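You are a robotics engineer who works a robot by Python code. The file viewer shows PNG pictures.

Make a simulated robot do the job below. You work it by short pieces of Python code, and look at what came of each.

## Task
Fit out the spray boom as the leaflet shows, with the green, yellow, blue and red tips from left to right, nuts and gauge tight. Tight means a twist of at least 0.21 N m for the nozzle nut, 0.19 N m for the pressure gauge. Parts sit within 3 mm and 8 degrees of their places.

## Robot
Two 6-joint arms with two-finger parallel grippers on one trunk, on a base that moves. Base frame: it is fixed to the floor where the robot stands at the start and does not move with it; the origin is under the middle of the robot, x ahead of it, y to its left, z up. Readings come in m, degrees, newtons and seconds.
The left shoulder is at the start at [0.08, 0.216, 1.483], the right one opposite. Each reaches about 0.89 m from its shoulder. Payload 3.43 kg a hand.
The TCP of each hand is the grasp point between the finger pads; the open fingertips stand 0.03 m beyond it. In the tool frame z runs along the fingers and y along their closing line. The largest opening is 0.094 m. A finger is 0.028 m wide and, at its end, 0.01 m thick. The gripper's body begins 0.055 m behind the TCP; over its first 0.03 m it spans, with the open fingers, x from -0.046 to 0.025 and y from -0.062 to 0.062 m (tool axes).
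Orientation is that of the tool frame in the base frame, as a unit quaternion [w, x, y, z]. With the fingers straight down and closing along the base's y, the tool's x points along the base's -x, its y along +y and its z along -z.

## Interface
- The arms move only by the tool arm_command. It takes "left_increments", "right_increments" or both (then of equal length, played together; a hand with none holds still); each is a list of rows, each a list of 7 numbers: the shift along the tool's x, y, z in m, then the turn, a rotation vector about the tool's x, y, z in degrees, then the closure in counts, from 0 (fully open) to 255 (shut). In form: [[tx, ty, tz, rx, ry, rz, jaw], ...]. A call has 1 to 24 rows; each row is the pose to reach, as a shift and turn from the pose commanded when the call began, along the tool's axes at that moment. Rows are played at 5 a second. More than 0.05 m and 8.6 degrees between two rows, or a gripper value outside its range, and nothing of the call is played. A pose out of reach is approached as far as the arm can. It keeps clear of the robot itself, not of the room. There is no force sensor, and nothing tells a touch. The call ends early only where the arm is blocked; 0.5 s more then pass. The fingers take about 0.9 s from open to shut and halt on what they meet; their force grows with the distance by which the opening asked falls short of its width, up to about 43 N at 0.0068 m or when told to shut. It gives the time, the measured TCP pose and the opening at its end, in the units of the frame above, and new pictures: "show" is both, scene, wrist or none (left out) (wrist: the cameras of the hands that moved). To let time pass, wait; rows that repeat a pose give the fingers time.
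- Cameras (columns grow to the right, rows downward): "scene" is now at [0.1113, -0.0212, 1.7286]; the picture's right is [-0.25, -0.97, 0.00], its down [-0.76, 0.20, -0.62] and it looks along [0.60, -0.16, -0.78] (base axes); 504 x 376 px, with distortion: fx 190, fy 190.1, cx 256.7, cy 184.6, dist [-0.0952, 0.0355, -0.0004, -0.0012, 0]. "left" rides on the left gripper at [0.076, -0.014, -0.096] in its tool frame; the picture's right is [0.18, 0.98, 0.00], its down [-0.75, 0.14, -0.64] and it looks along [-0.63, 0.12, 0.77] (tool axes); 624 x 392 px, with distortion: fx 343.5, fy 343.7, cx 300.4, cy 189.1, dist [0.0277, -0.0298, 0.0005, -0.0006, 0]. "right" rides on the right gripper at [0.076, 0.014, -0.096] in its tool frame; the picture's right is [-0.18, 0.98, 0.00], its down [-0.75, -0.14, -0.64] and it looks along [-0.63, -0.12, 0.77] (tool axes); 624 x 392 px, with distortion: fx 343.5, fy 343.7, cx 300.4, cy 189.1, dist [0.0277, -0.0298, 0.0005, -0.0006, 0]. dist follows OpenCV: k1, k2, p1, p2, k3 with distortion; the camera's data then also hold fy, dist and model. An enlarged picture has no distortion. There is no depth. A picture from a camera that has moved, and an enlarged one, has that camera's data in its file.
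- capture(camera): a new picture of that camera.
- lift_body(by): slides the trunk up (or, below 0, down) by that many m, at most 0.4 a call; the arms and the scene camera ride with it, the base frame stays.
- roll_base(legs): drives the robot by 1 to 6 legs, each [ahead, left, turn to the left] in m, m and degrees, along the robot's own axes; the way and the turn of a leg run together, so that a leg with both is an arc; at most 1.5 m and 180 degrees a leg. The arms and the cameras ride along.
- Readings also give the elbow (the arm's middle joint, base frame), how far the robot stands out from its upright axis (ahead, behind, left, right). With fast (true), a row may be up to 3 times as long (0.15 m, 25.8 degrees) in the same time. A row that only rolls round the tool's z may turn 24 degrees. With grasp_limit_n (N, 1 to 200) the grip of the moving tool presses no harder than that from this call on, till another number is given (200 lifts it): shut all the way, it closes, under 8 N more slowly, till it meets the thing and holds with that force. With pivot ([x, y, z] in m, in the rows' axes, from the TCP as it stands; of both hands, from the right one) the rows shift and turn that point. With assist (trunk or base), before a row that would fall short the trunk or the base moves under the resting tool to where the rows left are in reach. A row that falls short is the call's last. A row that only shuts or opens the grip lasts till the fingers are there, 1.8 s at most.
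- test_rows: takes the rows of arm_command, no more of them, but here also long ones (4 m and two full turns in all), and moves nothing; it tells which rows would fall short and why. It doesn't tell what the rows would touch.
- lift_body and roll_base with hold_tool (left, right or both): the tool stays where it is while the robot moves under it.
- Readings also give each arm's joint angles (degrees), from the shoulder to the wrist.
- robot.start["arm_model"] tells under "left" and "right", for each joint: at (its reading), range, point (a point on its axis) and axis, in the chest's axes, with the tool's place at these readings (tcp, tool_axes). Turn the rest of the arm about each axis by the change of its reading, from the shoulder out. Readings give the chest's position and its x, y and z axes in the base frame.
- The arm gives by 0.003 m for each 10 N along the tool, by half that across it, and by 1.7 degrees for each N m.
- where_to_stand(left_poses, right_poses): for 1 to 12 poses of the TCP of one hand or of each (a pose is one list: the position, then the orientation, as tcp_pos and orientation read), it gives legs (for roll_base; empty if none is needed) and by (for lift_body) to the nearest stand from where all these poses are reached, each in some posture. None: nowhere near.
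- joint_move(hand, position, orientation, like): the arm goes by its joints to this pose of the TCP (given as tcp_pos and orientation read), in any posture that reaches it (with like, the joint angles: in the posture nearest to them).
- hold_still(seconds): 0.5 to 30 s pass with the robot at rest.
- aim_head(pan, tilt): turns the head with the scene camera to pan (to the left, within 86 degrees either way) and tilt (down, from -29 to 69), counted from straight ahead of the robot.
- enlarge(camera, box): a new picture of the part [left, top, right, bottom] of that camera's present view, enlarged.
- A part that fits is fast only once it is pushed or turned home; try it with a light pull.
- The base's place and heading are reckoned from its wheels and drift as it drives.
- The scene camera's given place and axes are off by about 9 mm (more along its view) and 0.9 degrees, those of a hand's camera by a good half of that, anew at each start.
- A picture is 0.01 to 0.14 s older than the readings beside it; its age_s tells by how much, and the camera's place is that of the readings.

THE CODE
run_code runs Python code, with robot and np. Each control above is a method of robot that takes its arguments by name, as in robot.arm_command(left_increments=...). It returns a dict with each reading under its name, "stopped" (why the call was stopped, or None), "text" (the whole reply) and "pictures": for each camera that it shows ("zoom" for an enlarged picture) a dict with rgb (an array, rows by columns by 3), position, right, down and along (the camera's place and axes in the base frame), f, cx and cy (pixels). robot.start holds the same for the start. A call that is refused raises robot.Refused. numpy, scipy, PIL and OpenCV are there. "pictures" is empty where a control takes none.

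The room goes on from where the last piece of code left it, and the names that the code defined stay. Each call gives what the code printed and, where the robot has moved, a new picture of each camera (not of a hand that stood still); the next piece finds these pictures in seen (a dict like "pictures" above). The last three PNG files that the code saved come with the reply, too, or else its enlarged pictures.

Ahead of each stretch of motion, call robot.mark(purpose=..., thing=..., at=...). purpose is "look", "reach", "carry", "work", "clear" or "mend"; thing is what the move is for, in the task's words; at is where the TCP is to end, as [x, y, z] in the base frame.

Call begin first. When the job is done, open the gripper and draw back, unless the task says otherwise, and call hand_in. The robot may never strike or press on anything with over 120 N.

Request:
begin()

```text
The code runs in /workdir/runs/start0.
t: 0.0
left_tcp_pos: [0.6456, 0.0722, 1.146]
left_orientation: [-0.001, 0.0, 1.0, -0.001]
left_finger_gap: 0.0937
left_joint angles: [-14.3, 44.5, 0.0, 70.7, 0.0, -115.2, 14.3]
left_elbow: [0.3534, 0.1461, 1.2475]
right_tcp_pos: [0.4872, -0.4116, 0.9992]
right_orientation: [0.0, -0.001, 1.0, 0.0]
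right_finger_gap: 0.0938
right_joint angles: [25.7, 16.4, 0.0, 91.0, 0.0, -107.4, -25.7]
right_elbow: [0.2074, -0.2727, 1.1466]
trunk travel left (down, up): [-0.814, 0.026]
robot x, y, heading: [-0.0018, -0.0016, -0.1]
stands out: [0.694, 0.332, 0.304, 0.474]
chest position: [0.0001, -0.0008, 1.4812]
chest axes: [[1.0, 0.0, -0.0003], [0.0, 1.0, 0.0001], [0.0003, -0.0001, 1.0]]
head pan, tilt: [-14.6, 51.5]
at 0 s; pictures: scene, right, left
```

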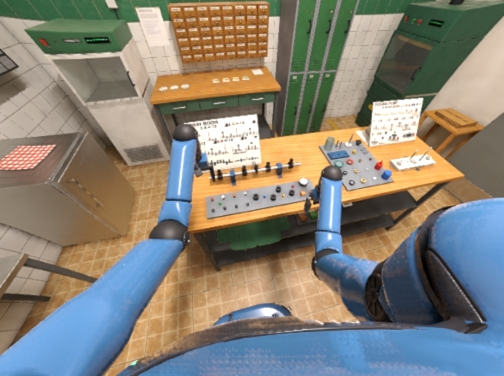

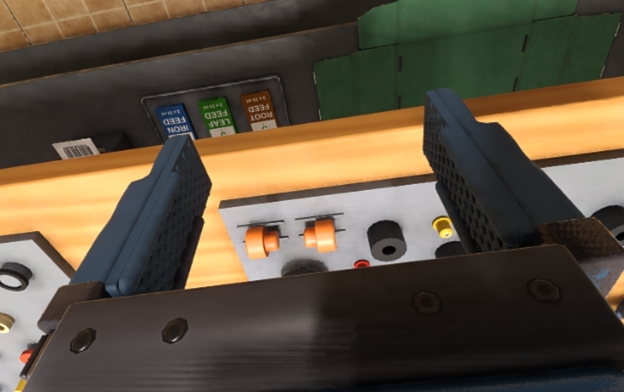

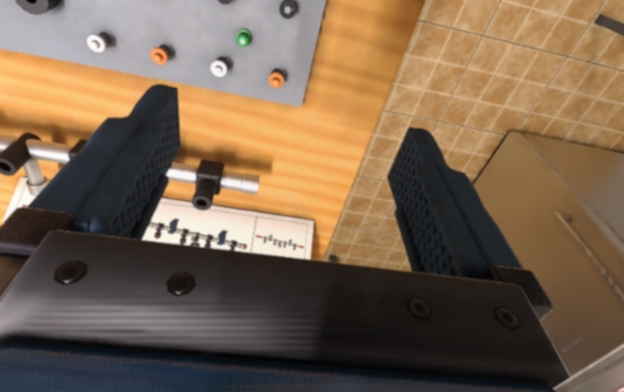

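```python
from PIL import Image
import cv2
print(robot.start.keys())
def save(p,name):
    Image.fromarray(np.asarray(p['rgb']).astype(np.uint8)).save(name)
r=robot.enlarge(camera='scene',box=[185,105,275,175]); p=r['pictures']['zoom']; save(p,'a.png'); print({k:v for k,v in p.items() if k!='rgb'}, p['rgb'].shape)
r=robot.enlarge(camera='scene',box=[195,145,325,230]); save(r['pictures']['zoom'],'b.png')
r=robot.enlarge(camera='scene',box=[310,90,450,200]); save(r['pictures']['zoom'],'c.png')
print(robot.start['arm_model'])
```

```text
dict_keys(['stopped', 'text', 't', 'left_tcp_pos', 'left_orientation', 'left_finger_gap', 'left_joint angles', 'left_elbow', 'right_tcp_pos', 'right_orientation', 'right_finger_gap', 'right_joint angles', 'right_elbow', 'trunk travel left (down, up)', 'robot x, y, heading', 'stands out', 'chest position', 'chest axes', 'head pan, tilt', 'pictures', 'arm_model'])
{'position': array([ 0.1113, -0.0212,  1.7286]), 'right': array([-0.2517, -0.9678,  0.    ]), 'down': array([-0.7576,  0.1971, -0.6222]), 'along': array([ 0.6022, -0.1566, -0.7829]), 'f': 992.4, 'cx': 395.1, 'cy': 426.5, 'age_s': 0.132} (376, 504, 3)
{'left': {'at': [-14.27, 44.55, 0.0, 70.65, 0.0, -115.17, 14.27], 'range': [[-107.0, 107.0], [-66.0, 124.0], [0.0, 0.0], [2.0, 147.0], [-164.0, 164.0], [-115.0, 115.0], [-172.0, 172.0]], 'point': [[0.0796, 0.2158, 0.1021], [0.0796, 0.2157, 0.0002], [0.1535, 0.1969, -0.0773], [0.3516, 0.1466, -0.232], [0.456, 0.12, -0.2222], [0.6454, 0.0719, -0.1303], [0.6454, 0.0719, -0.2003]], 'axis': [[-0.0003, 0.0001, 1.0], [-0.2464, -0.9692, 0.0], [0.0, 0.0, 0.0], [-0.2464, -0.9692, 0.0], [-0.8768, 0.223, -0.426], [-0.2464, -0.9692, 0.0], [-0.0008, 0.0002, 1.0]], 'slides': [False, False, False, False, False, False, False], 'tcp': [0.6455, 0.0718, -0.3353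], 'tool_axes': [[-1.0, -0.0001, -0.0008], [-0.0001, 1.0, -0.0002], [0.0008, -0.0002, -1.0]]}, 'right': {'at': [25.69, 16.42, 0.0, 90.97, 0.0, -107.38, -25.69], 'range': [[-107.0, 107.0], [-66.0, 124.0], [0.0, 0.0], [2.0, 147.0], [-164.0, 164.0], [-115.0, 115.0], [-172.0, 172.0]], 'point': [[0.0796, -0.2155, 0.1021], [0.0796, -0.2155, 0.0002], [0.1073, -0.2288, -0.104], [0.204, -0.2753, -0.3369], [0.3014, -0.3222, -0.3418], [0.4871, -0.4115, -0.2772], [0.4871, -0.4115, -0.3472]], 'axis': [[0.0003, -0.0001, -1.0], [-0.4335, -0.9012, -0.0001], [0.0, 0.0, 0.0], [-0.4335, -0.9012, -0.0001], [0.8599, -0.4136, 0.2991], [-0.4335, -0.9012, 0.0], [0.0003, -0.0002, -1.0]], 'slides': [False, False, False, False, False, False, False], 'tcp': [0.4871, -0.4115, -0.4822], 'tool_axes': [[-1.0, 0.0, -0.0003], [0.0, 1.0, -0.0002], [0.0003, -0.0002, -1.0]]}}
at 0 s; pictures: a.png, b.png, c.png
```

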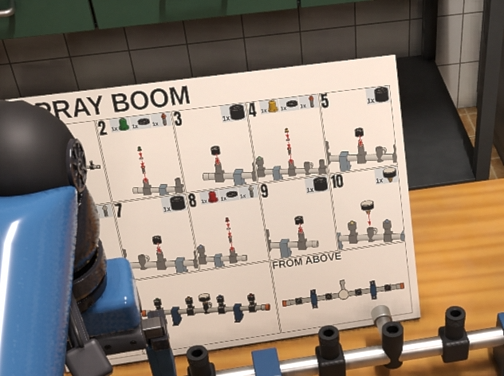

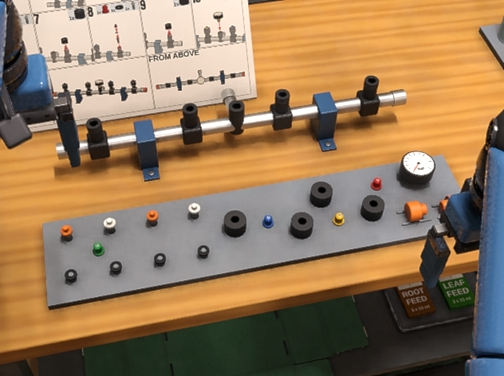

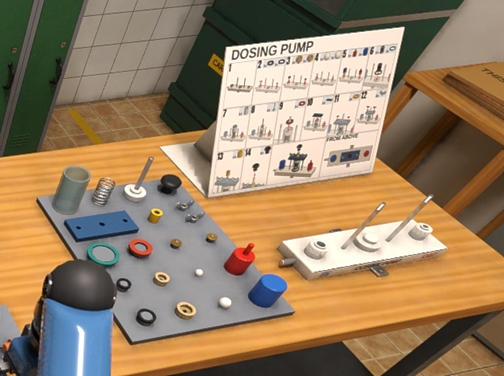

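```python
def zoom(cam,box,name=None,scale=2):
    r=robot.enlarge(camera=cam,box=box); p=r['pictures']['zoom']
    if name:
        im=Image.fromarray(np.asarray(p['rgb']).astype(np.uint8))
        if scale!=1: im=im.resize((im.width*scale,im.height*scale),Image.LANCZOS)
        im.save(name)
    return p
p=zoom('scene',[195,112,240,146],'a.png')
p=zoom('scene',[225,112,270,146],'b.png')
p=zoom('scene',[205,135,265,180],'c.png')
```

```text
at 0 s; pictures: a.png, b.png, c.png
```

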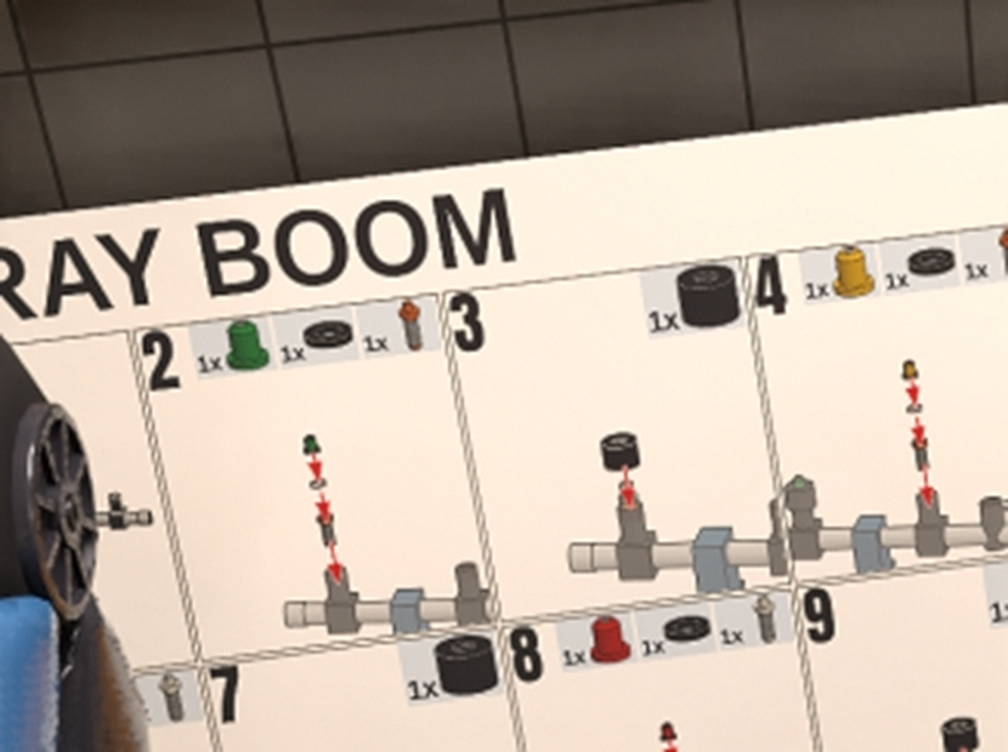

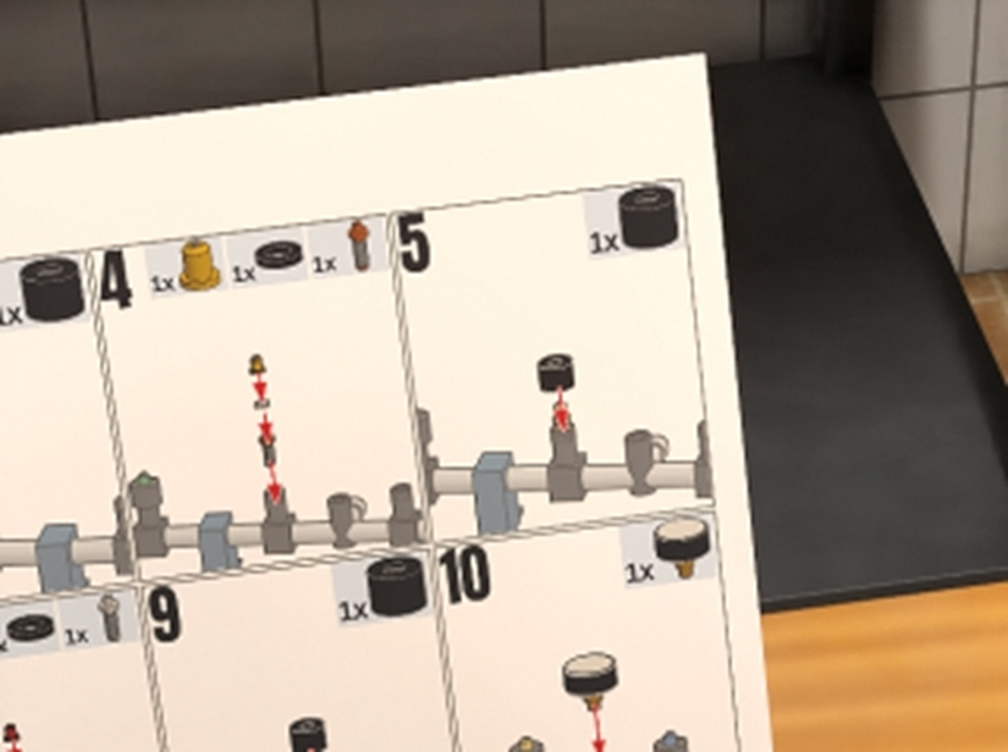

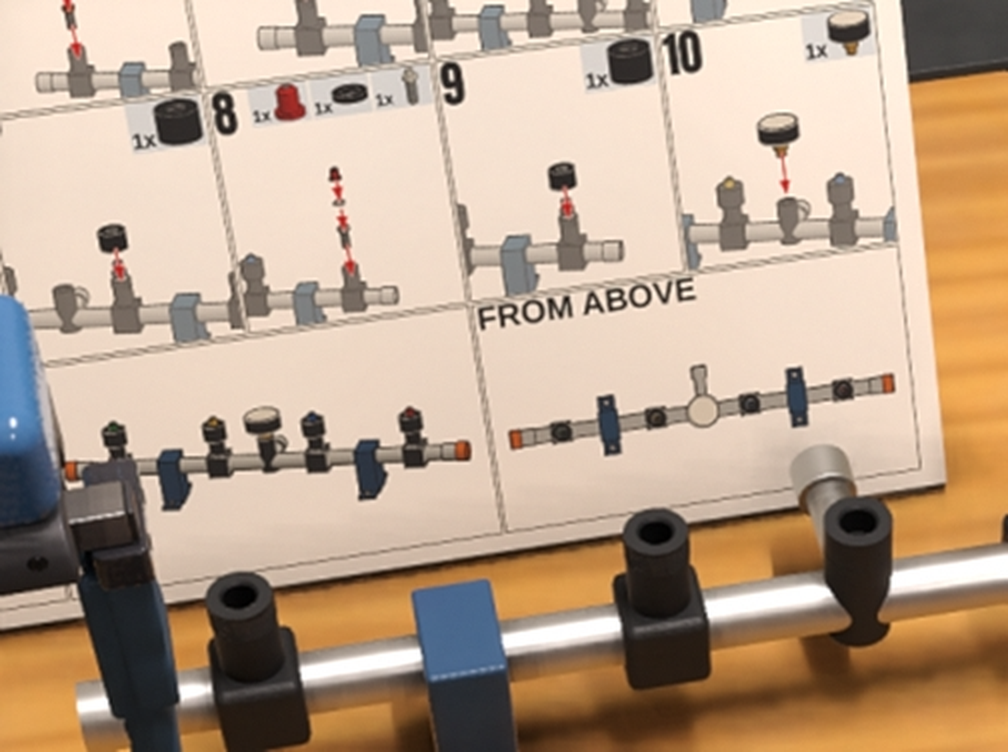

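```python
p=zoom('scene',[203,188,253,224],'a.png')
p=zoom('scene',[243,180,293,216],'b.png')
p=zoom('scene',[275,172,325,210],'c.png')
```

```text
at 0 s; pictures: a.png, b.png, c.png
```

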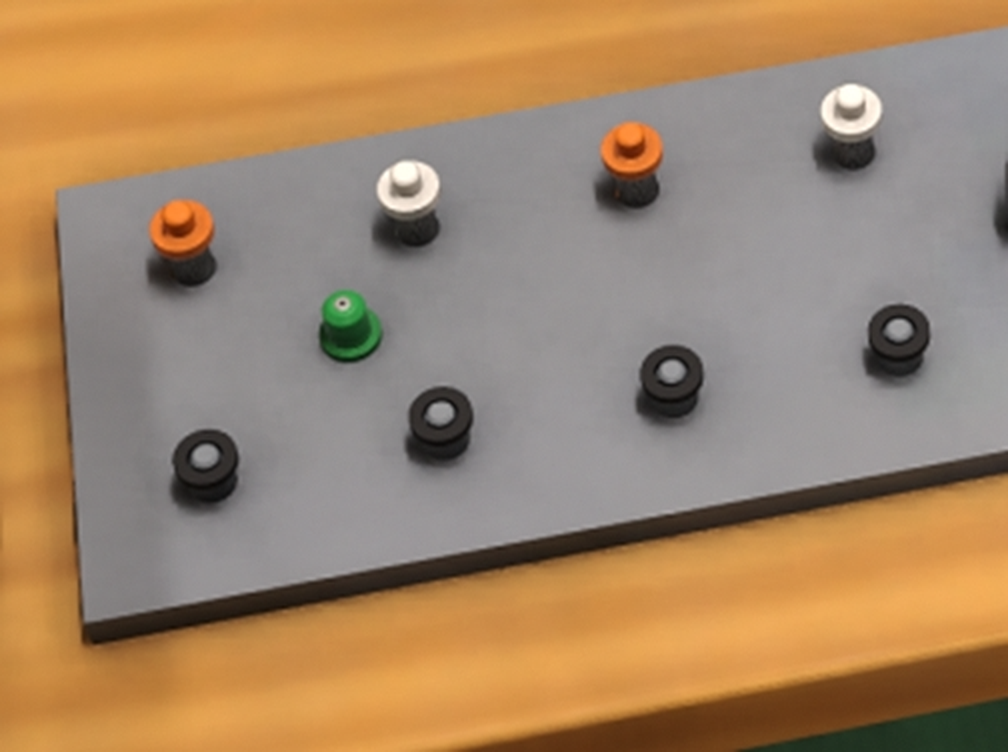

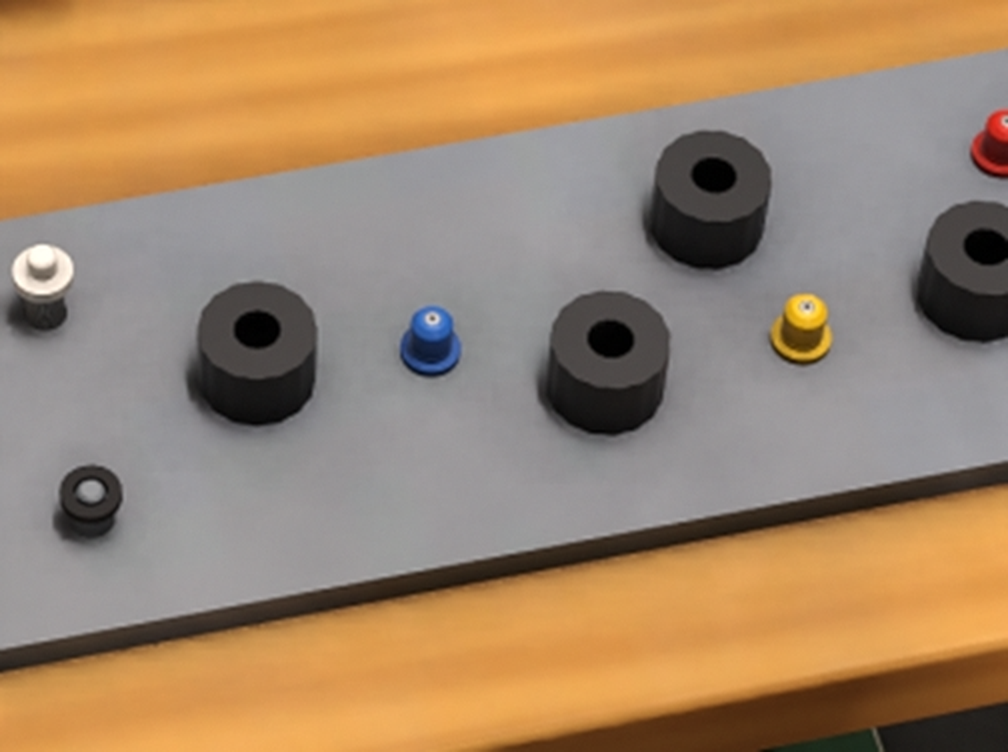

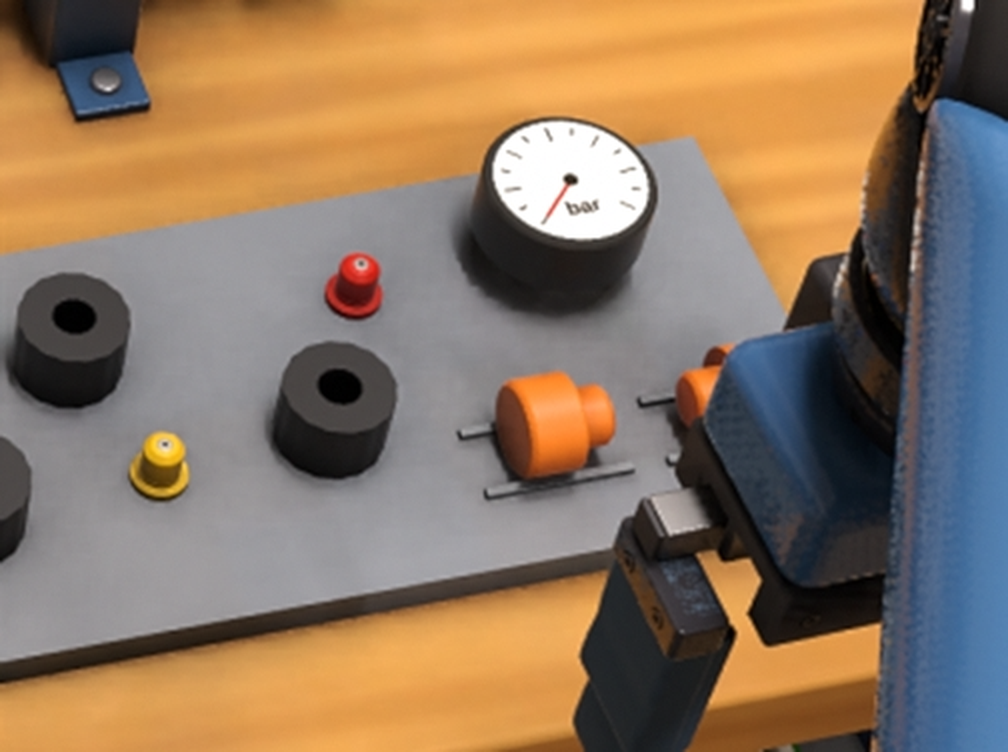

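```python
p=zoom('right',[220,190,380,290],'a.png')
p=zoom('right',[340,190,500,290],'b.png')
p=zoom('left',[130,0,310,110],'c.png')
```

```text
at 0 s; pictures: a.png, b.png, c.png
```

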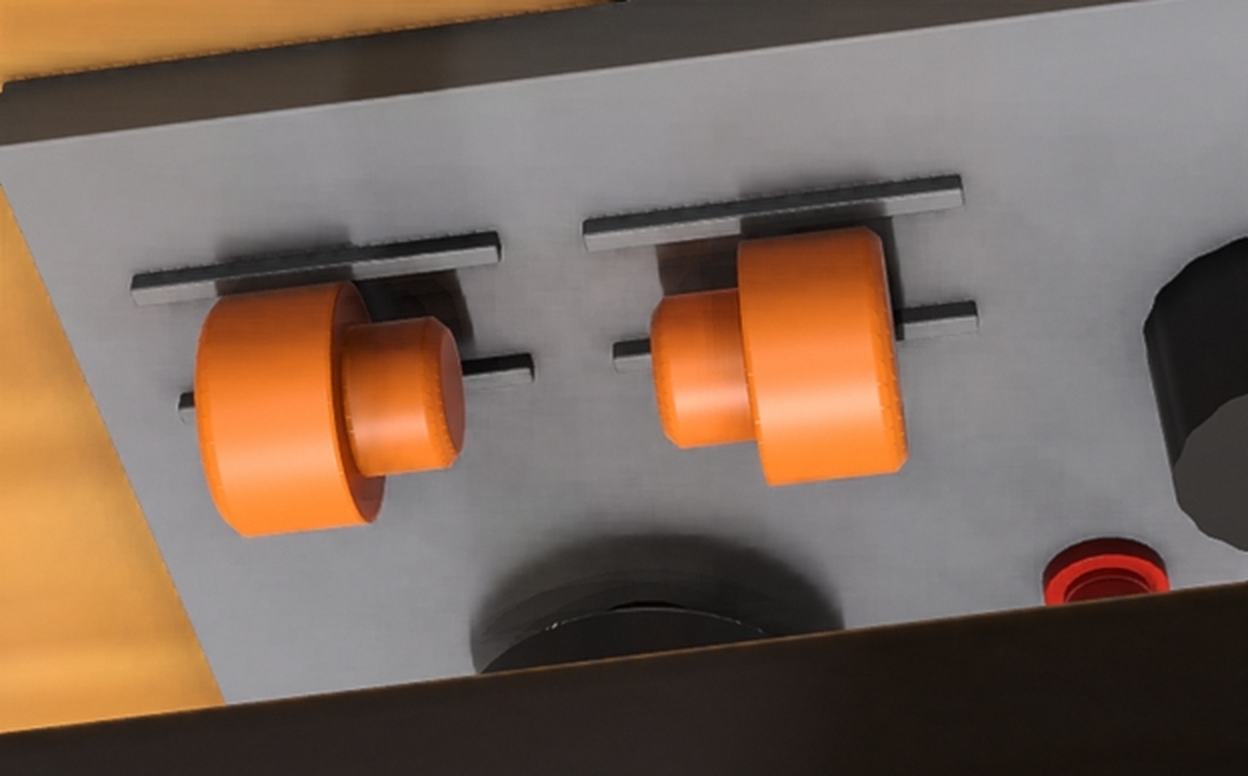

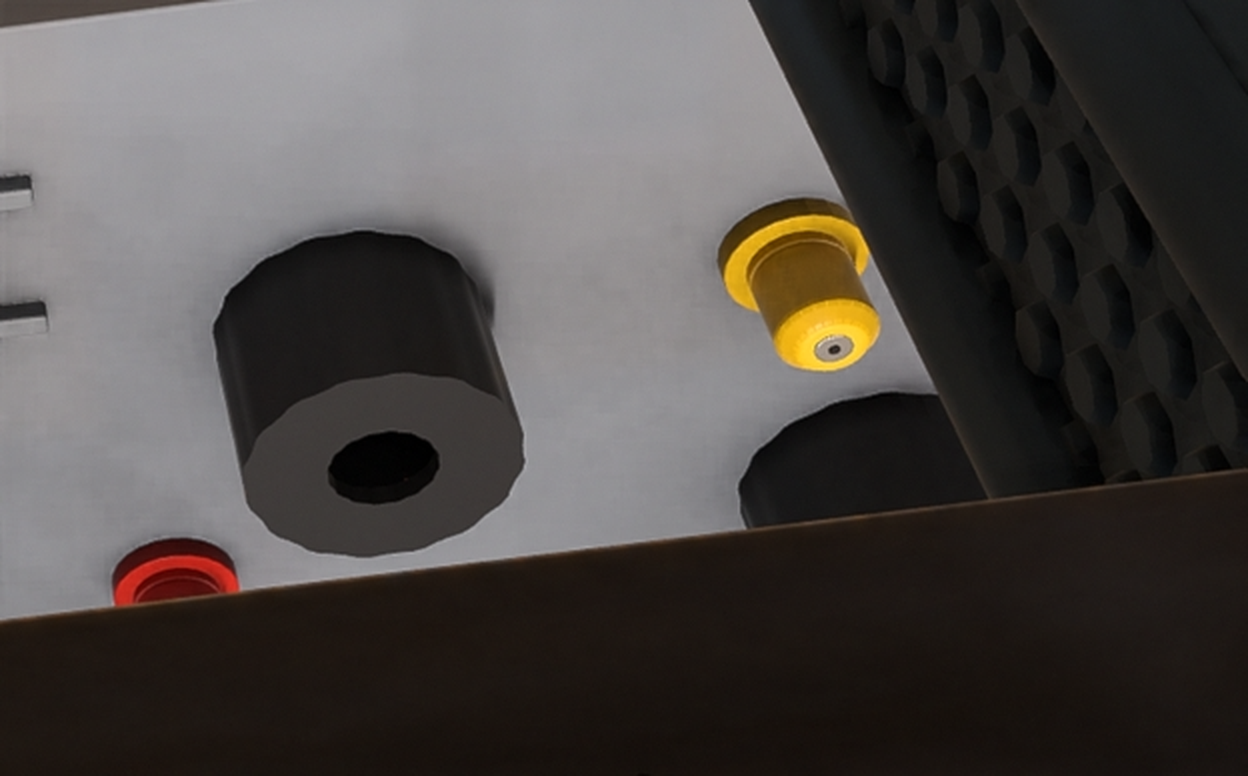

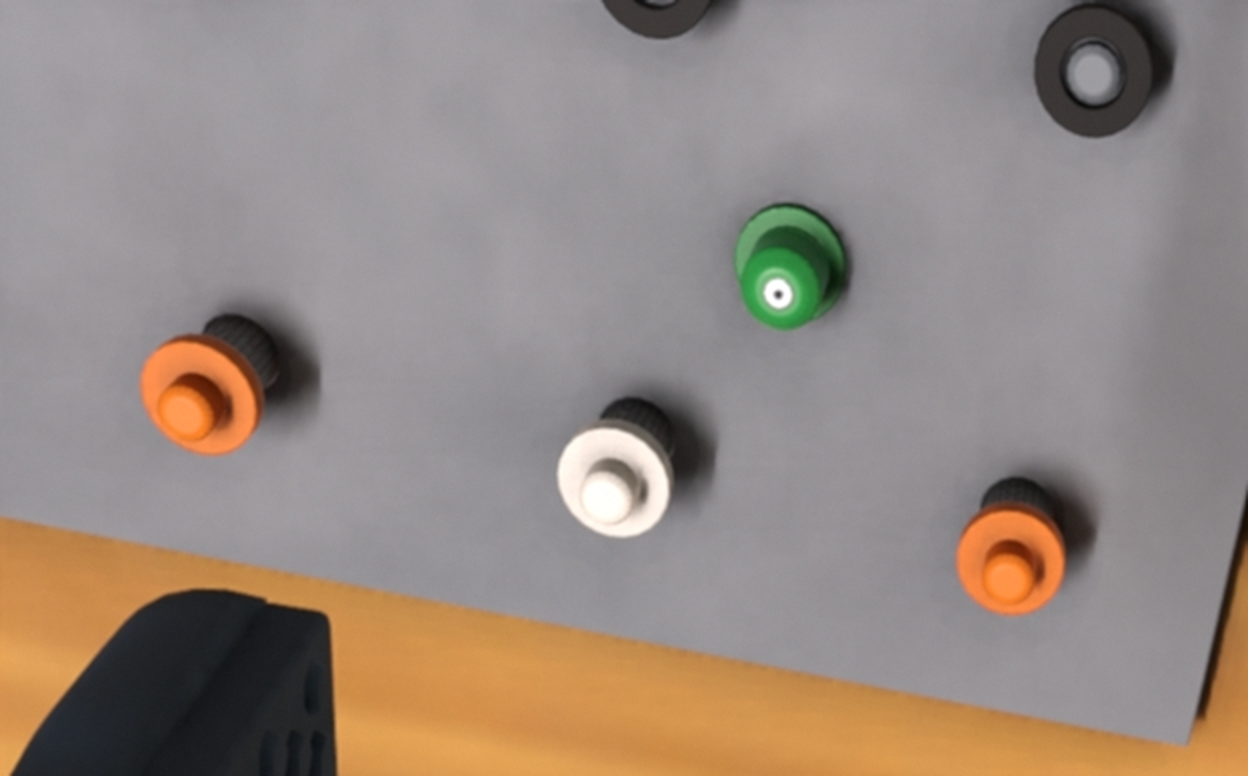

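```python
from scipy.spatial.transform import Rotation as Rot
from scipy.optimize import least_squares
import pickle, time
def q2R(q): return Rot.from_quat([q[1],q[2],q[3],q[0]]).as_matrix()
def R2q(R):
    q=Rot.from_matrix(R).as_quat(); return [q[3],q[0],q[1],q[2]]
def camR(p): return np.array([p['right'],p['down'],p['along']],float).T
def ray(p,u,v):
    if p.get('dist') is not None and np.any(p['dist']):
        K=np.array([[p['f'],0,p['cx']],[0,p.get('fy',p['f']),p['cy']],[0,0,1]])
        n=cv2.undistortPointsIter(np.array([[[u,v]]],float),K,np.array(p['dist'],float),None,None,(3,100,1e-9))[0,0]
    else: n=[(u-p['cx'])/p['f'],(v-p['cy'])/p['f']]
    d=camR(p)@np.array([n[0],n[1],1]); return np.array(p['position'],float),d/np.linalg.norm(d)
def tri(rays):
    A=np.zeros((3,3));b=np.zeros(3)
    for o,d in rays:
        M=np.eye(3)-np.outer(d,d);A+=M;b+=M@o
    X=np.linalg.solve(A,b)
    return X,[np.linalg.norm(np.cross(X-o,d)) for o,d in rays]
def onz(r,z):
    o,d=r; return o+d*(z-o[2])/d[2]
np.set_printoptions(precision=4,suppress=True,linewidth=160)
S=robot.start['pictures']
for k in S: print(k,{a:b for a,b in S[k].items() if a!='rgb'})
sA=zoom('scene',[203,188,253,224]); sB=zoom('scene',[243,180,293,216]); sC=zoom('scene',[275,172,325,210])
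rA=zoom('right',[220,190,380,290]); rB=zoom('right',[340,190,500,290]); lA=zoom('left',[130,0,310,110])
def r2(p,u,v): return ray(p,(u+.5)/2-.5,(v+.5)/2-.5)
print('green',tri([r2(sA,342,303),r2(lA,778,293)]))
print('or1',tri([r2(sA,177,211),r2(lA,1008,577)]))
print('wh1',tri([r2(sA,405,172),r2(lA,604,497)]))
print('or2',tri([r2(sA,629,135),r2(lA,185,411)]))
print('seal1',tri([r2(sA,205,456),r2(lA,1093,73)]))
print('corner',tri([r2(sA,57,190),r2(lA,1187,744)]))
print('yellow',tri([r2(sB,807,306),r2(rB,834,349)]))
print('nut',tri([r2(sC,339,386),r2(rB,384,467)]))
```

```text
scene {'position': array([ 0.1113, -0.0212,  1.7286]), 'right': array([-0.2517, -0.9678,  0.    ]), 'down': array([-0.7576,  0.1971, -0.6222]), 'along': array([ 0.6022, -0.1566, -0.7829]), 'f': 190.0, 'cx': 256.7, 'cy': 184.6, 'fy': 190.1, 'dist': array([-0.0952,  0.0355, -0.0004, -0.0012,  0.    ]), 'model': 'radial', 'age_s': 0.132}
right {'position': array([ 0.4116, -0.397 ,  1.0953]), 'right': array([ 0.1832,  0.9831, -0.0004]), 'down': array([ 0.7543, -0.1403,  0.6412]), 'along': array([ 0.6304, -0.1177, -0.7673]), 'f': 343.5, 'cx': 300.4, 'cy': 189.1, 'fy': 343.7, 'dist': array([ 0.0277, -0.0298,  0.0005, -0.0006,  0.    ]), 'model': 'radial', 'age_s': 0.128}
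left {'position': array([0.5706, 0.0572, 1.2431]), 'right': array([-0.1839,  0.983 , -0.001 ]), 'down': array([0.753 , 0.1415, 0.6426]), 'along': array([ 0.6318,  0.1174, -0.7663]), 'f': 343.5, 'cx': 300.4, 'cy': 189.1, 'fy': 343.7, 'dist': array([ 0.0277, -0.0298,  0.0005, -0.0006,  0.    ]), 'model': 'radial', 'age_s': 0.116}
green (array([0.6783, 0.0254, 0.9084]), [np.float64(0.0034350511482525727), np.float64(0.003435051148252513)])
or1 (array([0.7049, 0.0614, 0.9253]), [np.float64(0.0035249612091783097), np.float64(0.0035249612091783583)])
wh1 (array([0.7049, 0.0045, 0.9222]), [np.float64(0.0023362258875096417), np.float64(0.002336225887509633)])
or2 (array([ 0.7064, -0.0534,  0.9158]), [np.float64(0.0016326189407463833), np.float64(0.0016326189407464354)])
seal1 (array([0.6465, 0.0641, 0.8997]), [np.float64(0.004644300411098525), np.float64(0.0046443004110985255)])
corner (array([0.738 , 0.0934, 0.8996]), [np.float64(0.004204674461623245), np.float64(0.004204674461623179)])
yellow (array([ 0.6555, -0.3114,  0.8884]), [np.float64(0.000884381720394604), np.float64(0.00088438172039471)])
nut (array([ 0.6577, -0.3629,  0.8956]), [np.float64(0.0011386199207394276), np.float64(0.0011386199207393212)])
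at 0 s; pictures: 017_zoom.png, 018_zoom.png, 019_zoom.png
```

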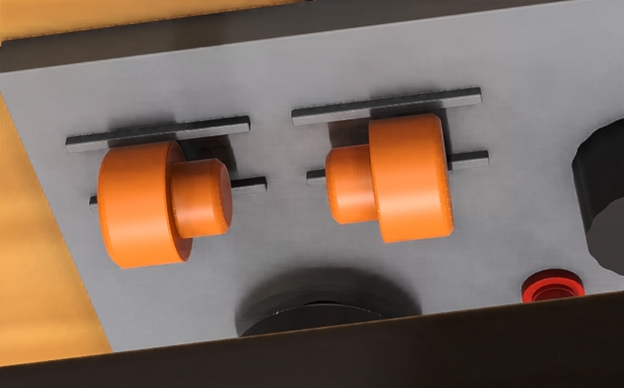

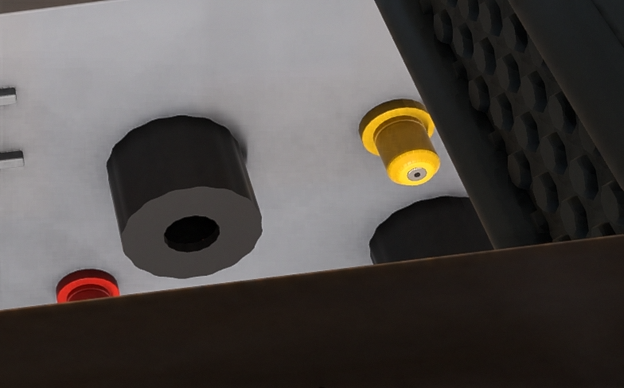

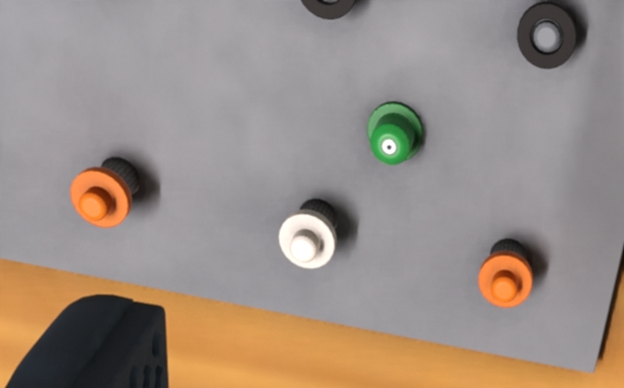

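```python
sD=zoom('scene',[205,158,255,194],'a.png'); sE=zoom('scene',[253,154,303,190],'b.png')
lB=zoom('left',[150,130,330,260],'c.png')
s=S['scene']
for n,(u,v,z) in dict(edgeL=(188,229,.87),edgeM=(290,213,.87),edgeR=(462,176,.87),basefront=(262,305,.3),basefront0=(262,305,.15),legL=(218,270,0),shelf=(290,238,0.2),leafbot=(260,166,.87),leaftop=(256,114,1.1)).items():
    print(n,onz(ray(s,u,v),z))
```

```text
edgeL [0.5862 0.2055 0.87  ]
edgeM [ 0.5463 -0.3128  0.87  ]
edgeR [ 0.5065 -1.4897  0.87  ]
basefront [ 0.2281 -0.088   0.3   ]
basefront0 [ 0.2403 -0.095   0.15  ]
legL [0.6071 0.1974 0.    ]
shelf [ 0.6567 -0.4548  0.2   ]
leafbot [ 0.9105 -0.2504  0.87  ]
leaftop [ 1.1281 -0.2814  1.1   ]
at 0 s; pictures: a.png, b.png, c.png
```

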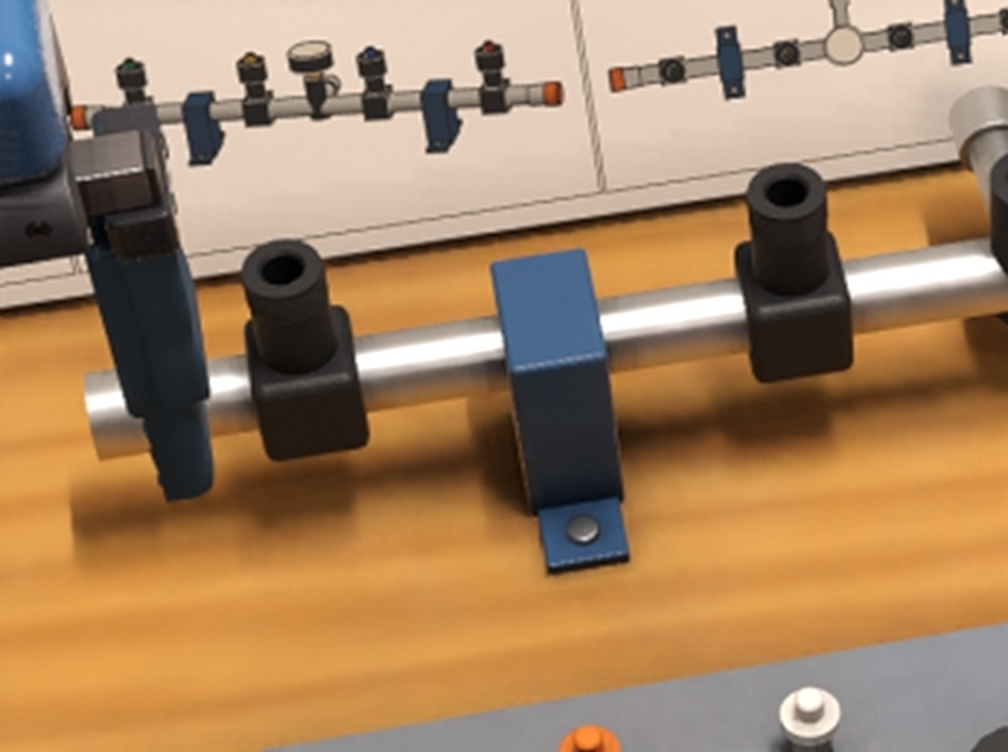

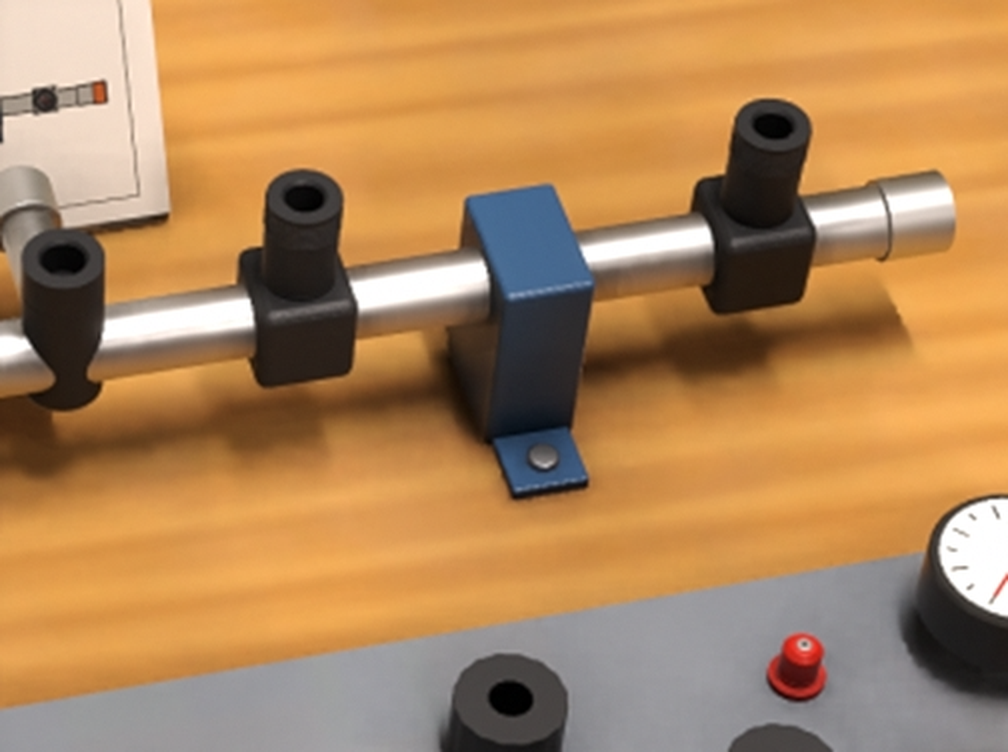

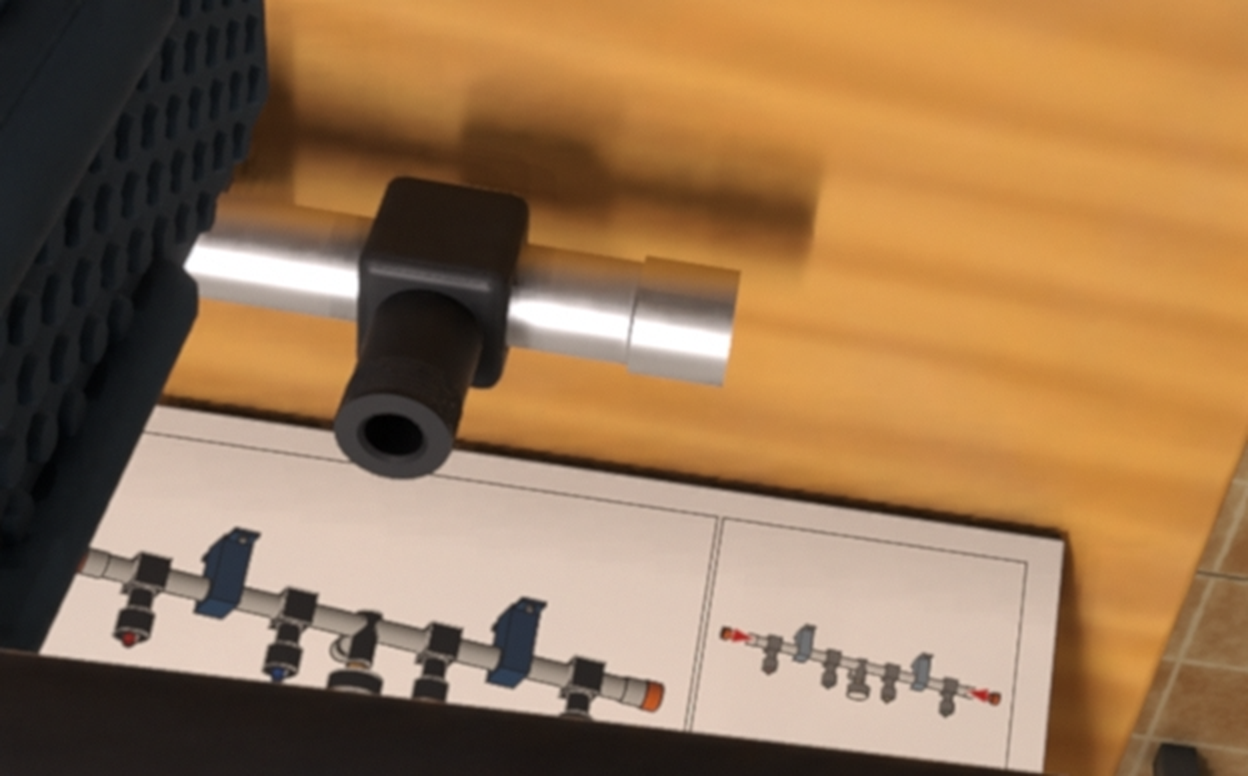

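```python
X,e=tri([r2(sD,283,268),r2(lB,393,434)]);print(X,e)
for n,r in dict(b1=r2(sD,283,268),b2=r2(sD,786,191),g=r2(sE,63,258),b3=r2(sE,304,197),b4=r2(sE,772,125)).items(): print(n,onz(r,0.965))
print(onz(r2(sE,945,210),.915),onz(r2(sD,93,415),.915))
print('tray',onz(r2(sA,57,190),.872),onz(r2(sA,85,625),.872),onz(r2(sC,695,138),.872))
for n,r,z in [('nutA',r2(sB,257,328),.896),('blue',r2(sB,432,318),.888),('nutB',r2(sB,611,338),.896),('nutC',r2(sB,713,174),.896),('yel',r2(sB,807,306),.888),('red',r2(sC,360,264),.888),('nutD',r2(sC,339,386),.896),('gauge',r2(sC,570,179),.91),('plugL',r2(sC,545,420),.886),('green',r2(sA,342,303),.888),('or1',r2(sA,177,211),.90),('wh1',r2(sA,405,172),.90),('or2',r2(sA,629,135),.90),('wh2',r2(sA,850,96),.90),('s1',r2(sA,205,456),.884),('s2',r2(sA,440,412),.884),('s3',r2(sA,671,371),.884),('s4',r2(sA,898,329),.884)]:
    print(n,onz(r,z))
D=[0,0,1,0]
L=[[0.82,0.05,1.05]+D,[0.82,-0.1,1.05]+D,[0.65,0.06,0.9]+D,[0.65,-0.31,0.9]+D]
Rr=[[0.81,-0.37,1.05]+D,[0.81,-0.23,1.05]+D,[0.65,-0.45,0.9]+D,[0.65,0.0,0.9]+D]
print(robot.where_to_stand(left_poses=L,right_poses=Rr)['text'])
```

```text
[0.8247 0.0009 0.9833] [np.float64(0.002670221667729421), np.float64(0.002670221667729178)]
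b1 [0.846  0.0015 0.965 ]
b2 [ 0.8398 -0.1374  0.965 ]
g [ 0.8277 -0.2044  0.965 ]
b3 [ 0.8337 -0.2762  0.965 ]
b4 [ 0.8277 -0.4146  0.965 ]
[ 0.8274 -0.4774  0.915 ] [0.8515 0.0622 0.915 ]
tray [0.758  0.1015 0.872 ] [0.6213 0.1065 0.872 ] [ 0.7322 -0.5094  0.872 ]
nutA [ 0.6798 -0.1639  0.896 ]
blue [ 0.6766 -0.2118  0.888 ]
nutB [ 0.6529 -0.2543  0.896 ]
nutC [ 0.6983 -0.2981  0.896 ]
yel [ 0.6549 -0.311   0.888 ]
red [ 0.701  -0.3868  0.888 ]
nutD [ 0.6563 -0.3618  0.896 ]
gauge [ 0.6995 -0.4467  0.91  ]
plugL [ 0.6373 -0.4173  0.886 ]
green [0.6905 0.0297 0.888 ]
or1 [0.7221 0.0673 0.9   ]
wh1 [0.7194 0.0071 0.9   ]
or2 [ 0.7164 -0.0529  0.9   ]
wh2 [ 0.7141 -0.1132  0.9   ]
s1 [0.6554 0.0703 0.884 ]
s2 [0.6533 0.0098 0.884 ]
s3 [ 0.6505 -0.0505  0.884 ]
s4 [ 0.6482 -0.1109  0.884 ]
legs: [[0.225, -0.15, 0.0]]
by: 0.0
at 0 s; pictures: scene
```

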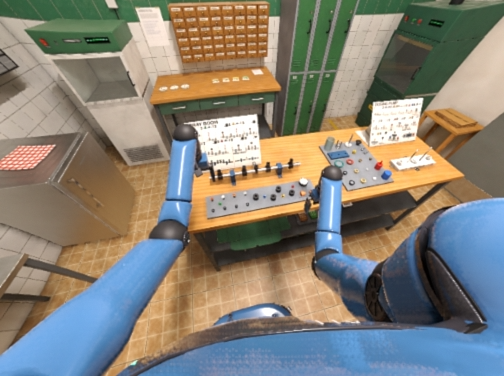

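```python
fL=zoom('right',[125,125,235,235],'a.png'); fR=zoom('right',[395,80,505,190],'b.png')
print(fL['rgb'].shape,fL['f'],fL['cx'],fL['cy'],fR['f'],fR['cx'],fR['cy'])
st=robot.start
print(repr(st['right_tcp_pos']),repr(st['right_orientation']),repr(st['right_joint angles']),st['right_finger_gap'])
print(repr(fL['position']),repr(fL['right']))
np.set_printoptions(precision=7)
print(fL['position'],fL['right'],np.array(st['right_tcp_pos']),np.array(st['right_orientation']))
np.set_printoptions(precision=4)
```

```text
(388, 624, 3) 1215.4 735.8 226.3 1217.4 -216.1 385.3
[0.4872, -0.4116, 0.9992] [0.0, -0.001, 1.0, 0.0] [25.7, 16.4, 0.0, 91.0, 0.0, -107.4, -25.7] 0.0938
array([ 0.4116, -0.397 ,  1.0953]) array([ 0.1832,  0.9831, -0.0004])
[ 0.4116 -0.397   1.0953] [ 0.1832  0.9831 -0.0004] [ 0.4872 -0.4116  0.9992] [ 0.    -0.001  1.     0.   ]
at 0 s; pictures: a.png, b.png
```

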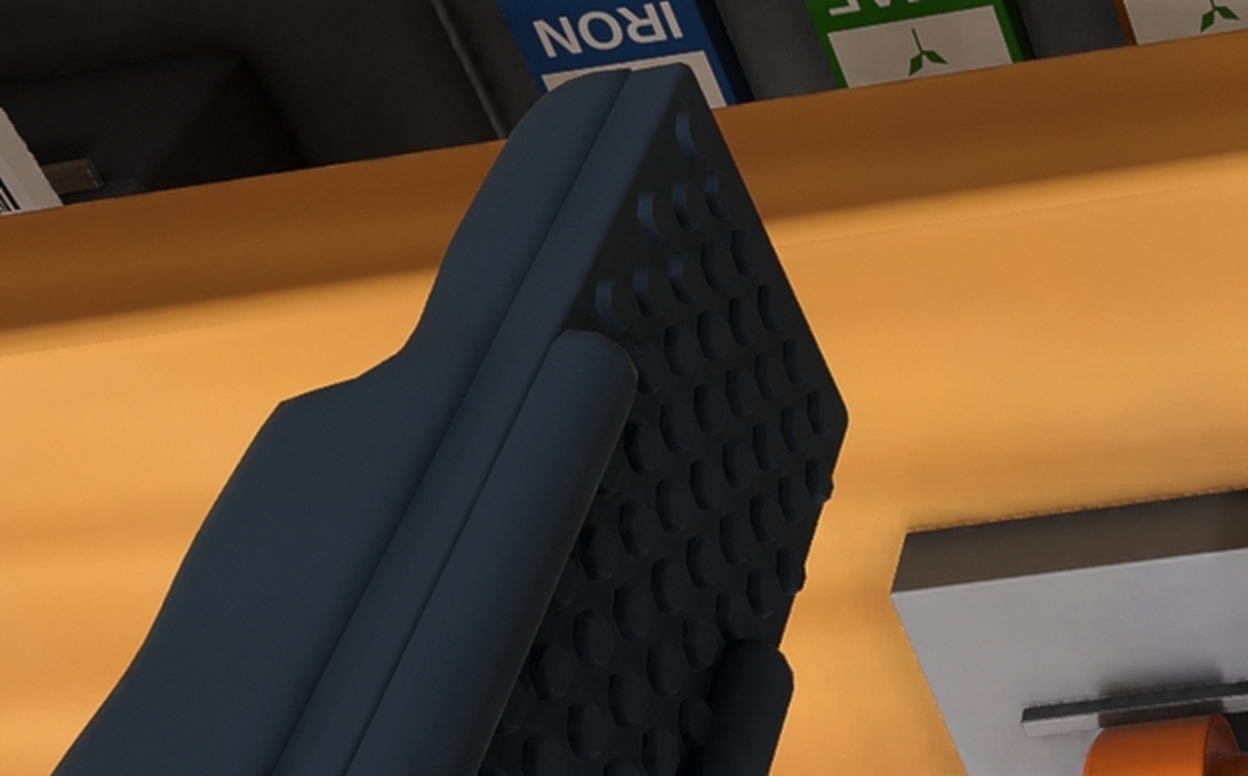

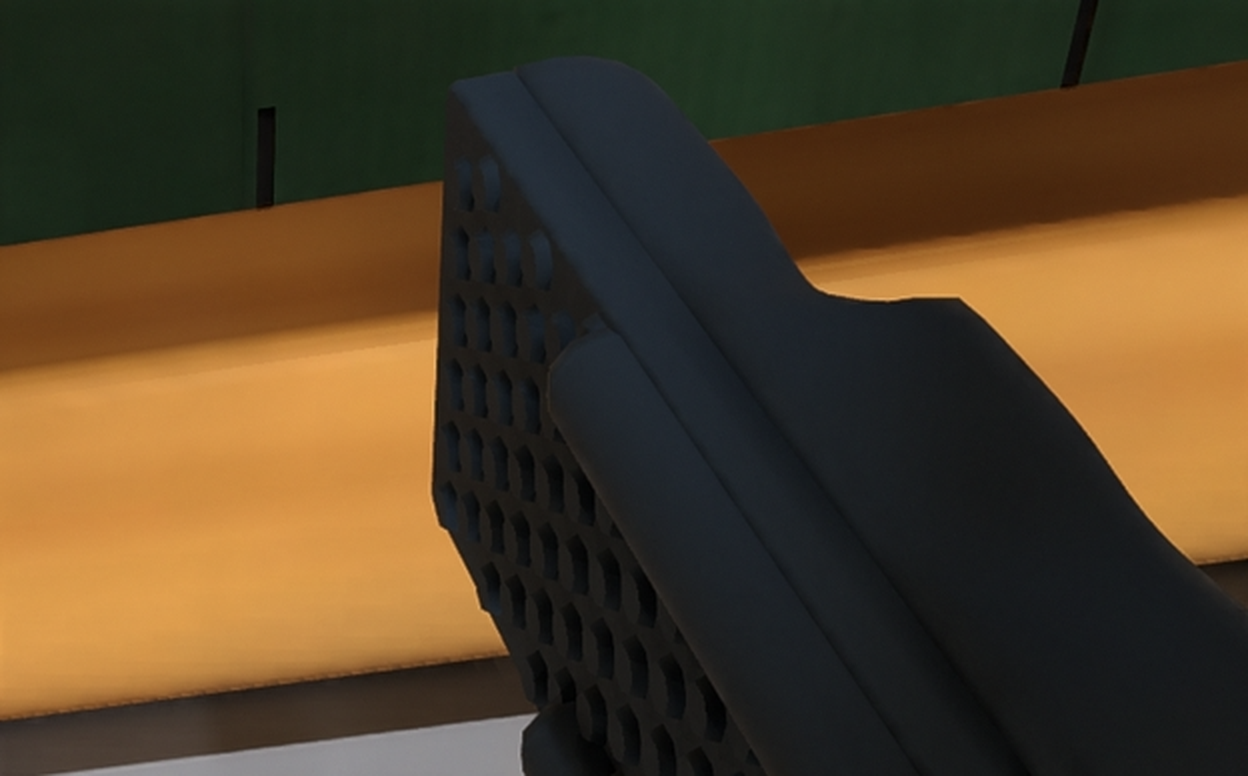

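```python
Rt=q2R(st['right_orientation']); pt=np.array(st['right_tcp_pos'])
def totool(r): return Rt.T@(r[0]-pt),Rt.T@r[1]
def ony(r,y): o,d=r; return o+d*(y-o[1])/d[1]
for n,r,y in [('L near',r2(fL,688,65),-.0469),('L far',r2(fL,849,420),-.0469),('R near',r2(fR,451,83),.0469),('R far',r2(fR,432,497),.0469),('Lrib near',r2(fL,568,331),-.0469),('Rrib near',r2(fR,614,331),.0469)]:
    print(n,ony(totool(r),y))
print(Rt.T@camR(fL),Rt.T@(fL['position']-pt))
print(q2R(st['left_orientation']).T@camR(lA))
AM=robot.start['arm_model']
def fk(side,q):
    m=AM[side]; T=np.eye(4); pts=[]
    for i in range(7):
        a=np.array(m['axis'][i]); c=np.array(m['point'][i])
        pts.append(T[:3,:3]@c+T[:3,3])
        if np.linalg.norm(a)<.5: continue
        R=Rot.from_rotvec(a/np.linalg.norm(a)*np.radians(q[i]-m['at'][i])).as_matrix()
        M=np.eye(4);M[:3,:3]=R;M[:3,3]=c-R@c; T=T@M
    return T[:3,:3]@np.array(m['tcp'])+T[:3,3], T[:3,:3]@np.array(m['tool_axes']).T, pts
def ik(side,p,R,chest,q0=None):
    m=AM[side]; q0=np.array(m['at'] if q0 is None else q0,float)
    idx=[0,1,3,4,5,6]
    def f(x):
        q=np.zeros(7);q[idx]=x; pp,RR,_=fk(side,q)
        return np.r_[(pp-(np.array(p)-chest))*10,Rot.from_matrix(RR.T@R).as_rotvec()]
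    s=least_squares(f,q0[idx]); q=np.zeros(7);q[idx]=s.x
    return q,np.linalg.norm(s.fun)
R0=q2R([0,0,1,0])
def Rz(a): return Rot.from_euler('z',a,degrees=True).as_matrix()
for bx,by,cz in [(0.22,0,1.481),(0.22,0.02,1.481),(0.24,0.02,1.50)]:
    print(bx,by,cz)
    ch=np.array([bx,by,cz])
    for n,p in dict(or1=[.715,.065,.92],s1=[.65,.07,.905],s4=[.645,-.11,.905],s4h=[.645,-.11,.97],nutB=[.65,-.254,.98],b1=[.835,0,1.0],b1h=[.835,0,1.08],b2h=[.83,-.14,1.08],b4=[.82,-.41,1.0],pl=[.84,.1,.95],pr=[.82,-.51,.95],plug=[.635,-.46,.9]).items():
        q,e=ik('right',p,R0,ch); print('  ',n,q.round(0),round(e,4))
```

```text
L near [ 0.0084 -0.0469  0.0336]
L far [-0.0201 -0.0469  0.0336]
R near [0.0195 0.0469 0.0138]
R far [-0.0044  0.0469  0.0138]
Lrib near [ 0.008  -0.0469  0.0071]
Rrib near [ 0.0195  0.0469 -0.0097]
[[-0.1852 -0.754  -0.6302]
 [ 0.9827 -0.1418 -0.119 ]
 [ 0.0004 -0.6412  0.7673]] [ 0.0756  0.0148 -0.0961]
[[ 0.1839 -0.7517 -0.6333]
 [ 0.983   0.1402  0.1189]
 [-0.0006 -0.6444  0.7648]]
0.22 0 1.481
   or1 [-34.  25.   0.  65.   0. -89.  34.] 0.0
   s1 [-39.  16.   0.  75.   0. -91.  39.] 0.0
   s4 [-17.   1.   0.  94.   0. -95.  17.] 0.0
   s4h [ -17.    1.    0.  105.    0. -107.   17.] 0.0
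   nutB [   6.    0.    0.  108.    0. -109.   -6.] 0.0
   b1 [-22.  39.   0.  54.   0. -93.  22.] 0.0
   b1h [ -22.   40.    0.   67.    0. -107.   22.] 0.0
   b2h [  -8.   33.    0.   80.    0. -113.    8.] 0.0
   b4 [ 20.  35.   0.  62.   0. -97. -20.] 0.0
   pl [-30.  56.   0.  12.   0. -63.  30.] 0.1069
   pr [ 30.  51.   0.  23.   0. -74. -30.] 0.0
   plug [ 36.   9.   0.  83.  -0. -92. -36.] 0.0
0.22 0.02 1.481
   or1 [-32.  22.   0.  68.   0. -90.  32.] 0.0
   s1 [-37.  14.   0.  78.   0. -92.  37.] 0.0
   s4 [-14.  -0.   0.  95.   0. -95.  14.] 0.0
   s4h [ -14.    1.    0.  106.    0. -107.   14.] 0.0
   nutB [   9.    1.    0.  108.    0. -108.   -9.] 0.0
   b1 [-20.  38.   0.  57.   0. -95.  20.] 0.0
   b1h [ -20.   39.    0.   69.    0. -108.   20.] 0.0
   b2h [  -6.   33.    0.   80.    0. -113.    6.] 0.0
   b4 [ 22.  36.   0.  60.   0. -96. -22.] 0.0
   pl [-29.  56.   0.  12.   0. -65.  29.] 0.0635
   pr [ 31.  56.   0.  12.  -0. -67. -31.] 0.0294
   plug [ 38.  12.   0.  80.  -0. -92. -38.] 0.0
0.24 0.02 1.5
   or1 [-33.  20.   0.  69.   0. -88.  33.] 0.0
   s1 [-39.  11.   0.  78.   0. -89.  39.] 0.0
   s4 [-15.  -3.   0.  95.   0. -92.  15.] 0.0
   s4h [ -15.   -3.    0.  106.    0. -104.   15.] 0.0
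   nutB [  10.   -3.    0.  108.    0. -105.  -10.] 0.0
   b1 [-21.  34.   0.  60.   0. -94.  21.] 0.0
   b1h [ -21.   35.    0.   73.    0. -108.   21.] 0.0
   b2h [  -6.   28.    0.   84.    0. -112.    6.] 0.0
   b4 [ 23.  32.   0.  63.   0. -95. -23.] 0.0
   pl [-30.  54.   0.  12.   0. -65.  30.] 0.034
   pr [ 32.  54.   0.  12.  -0. -66. -32.] 0.0023
   plug [ 40.   9.   0.  80.  -0. -89. -40.] 0.0
at 0 s; pictures: none, as the robot has not moved
```

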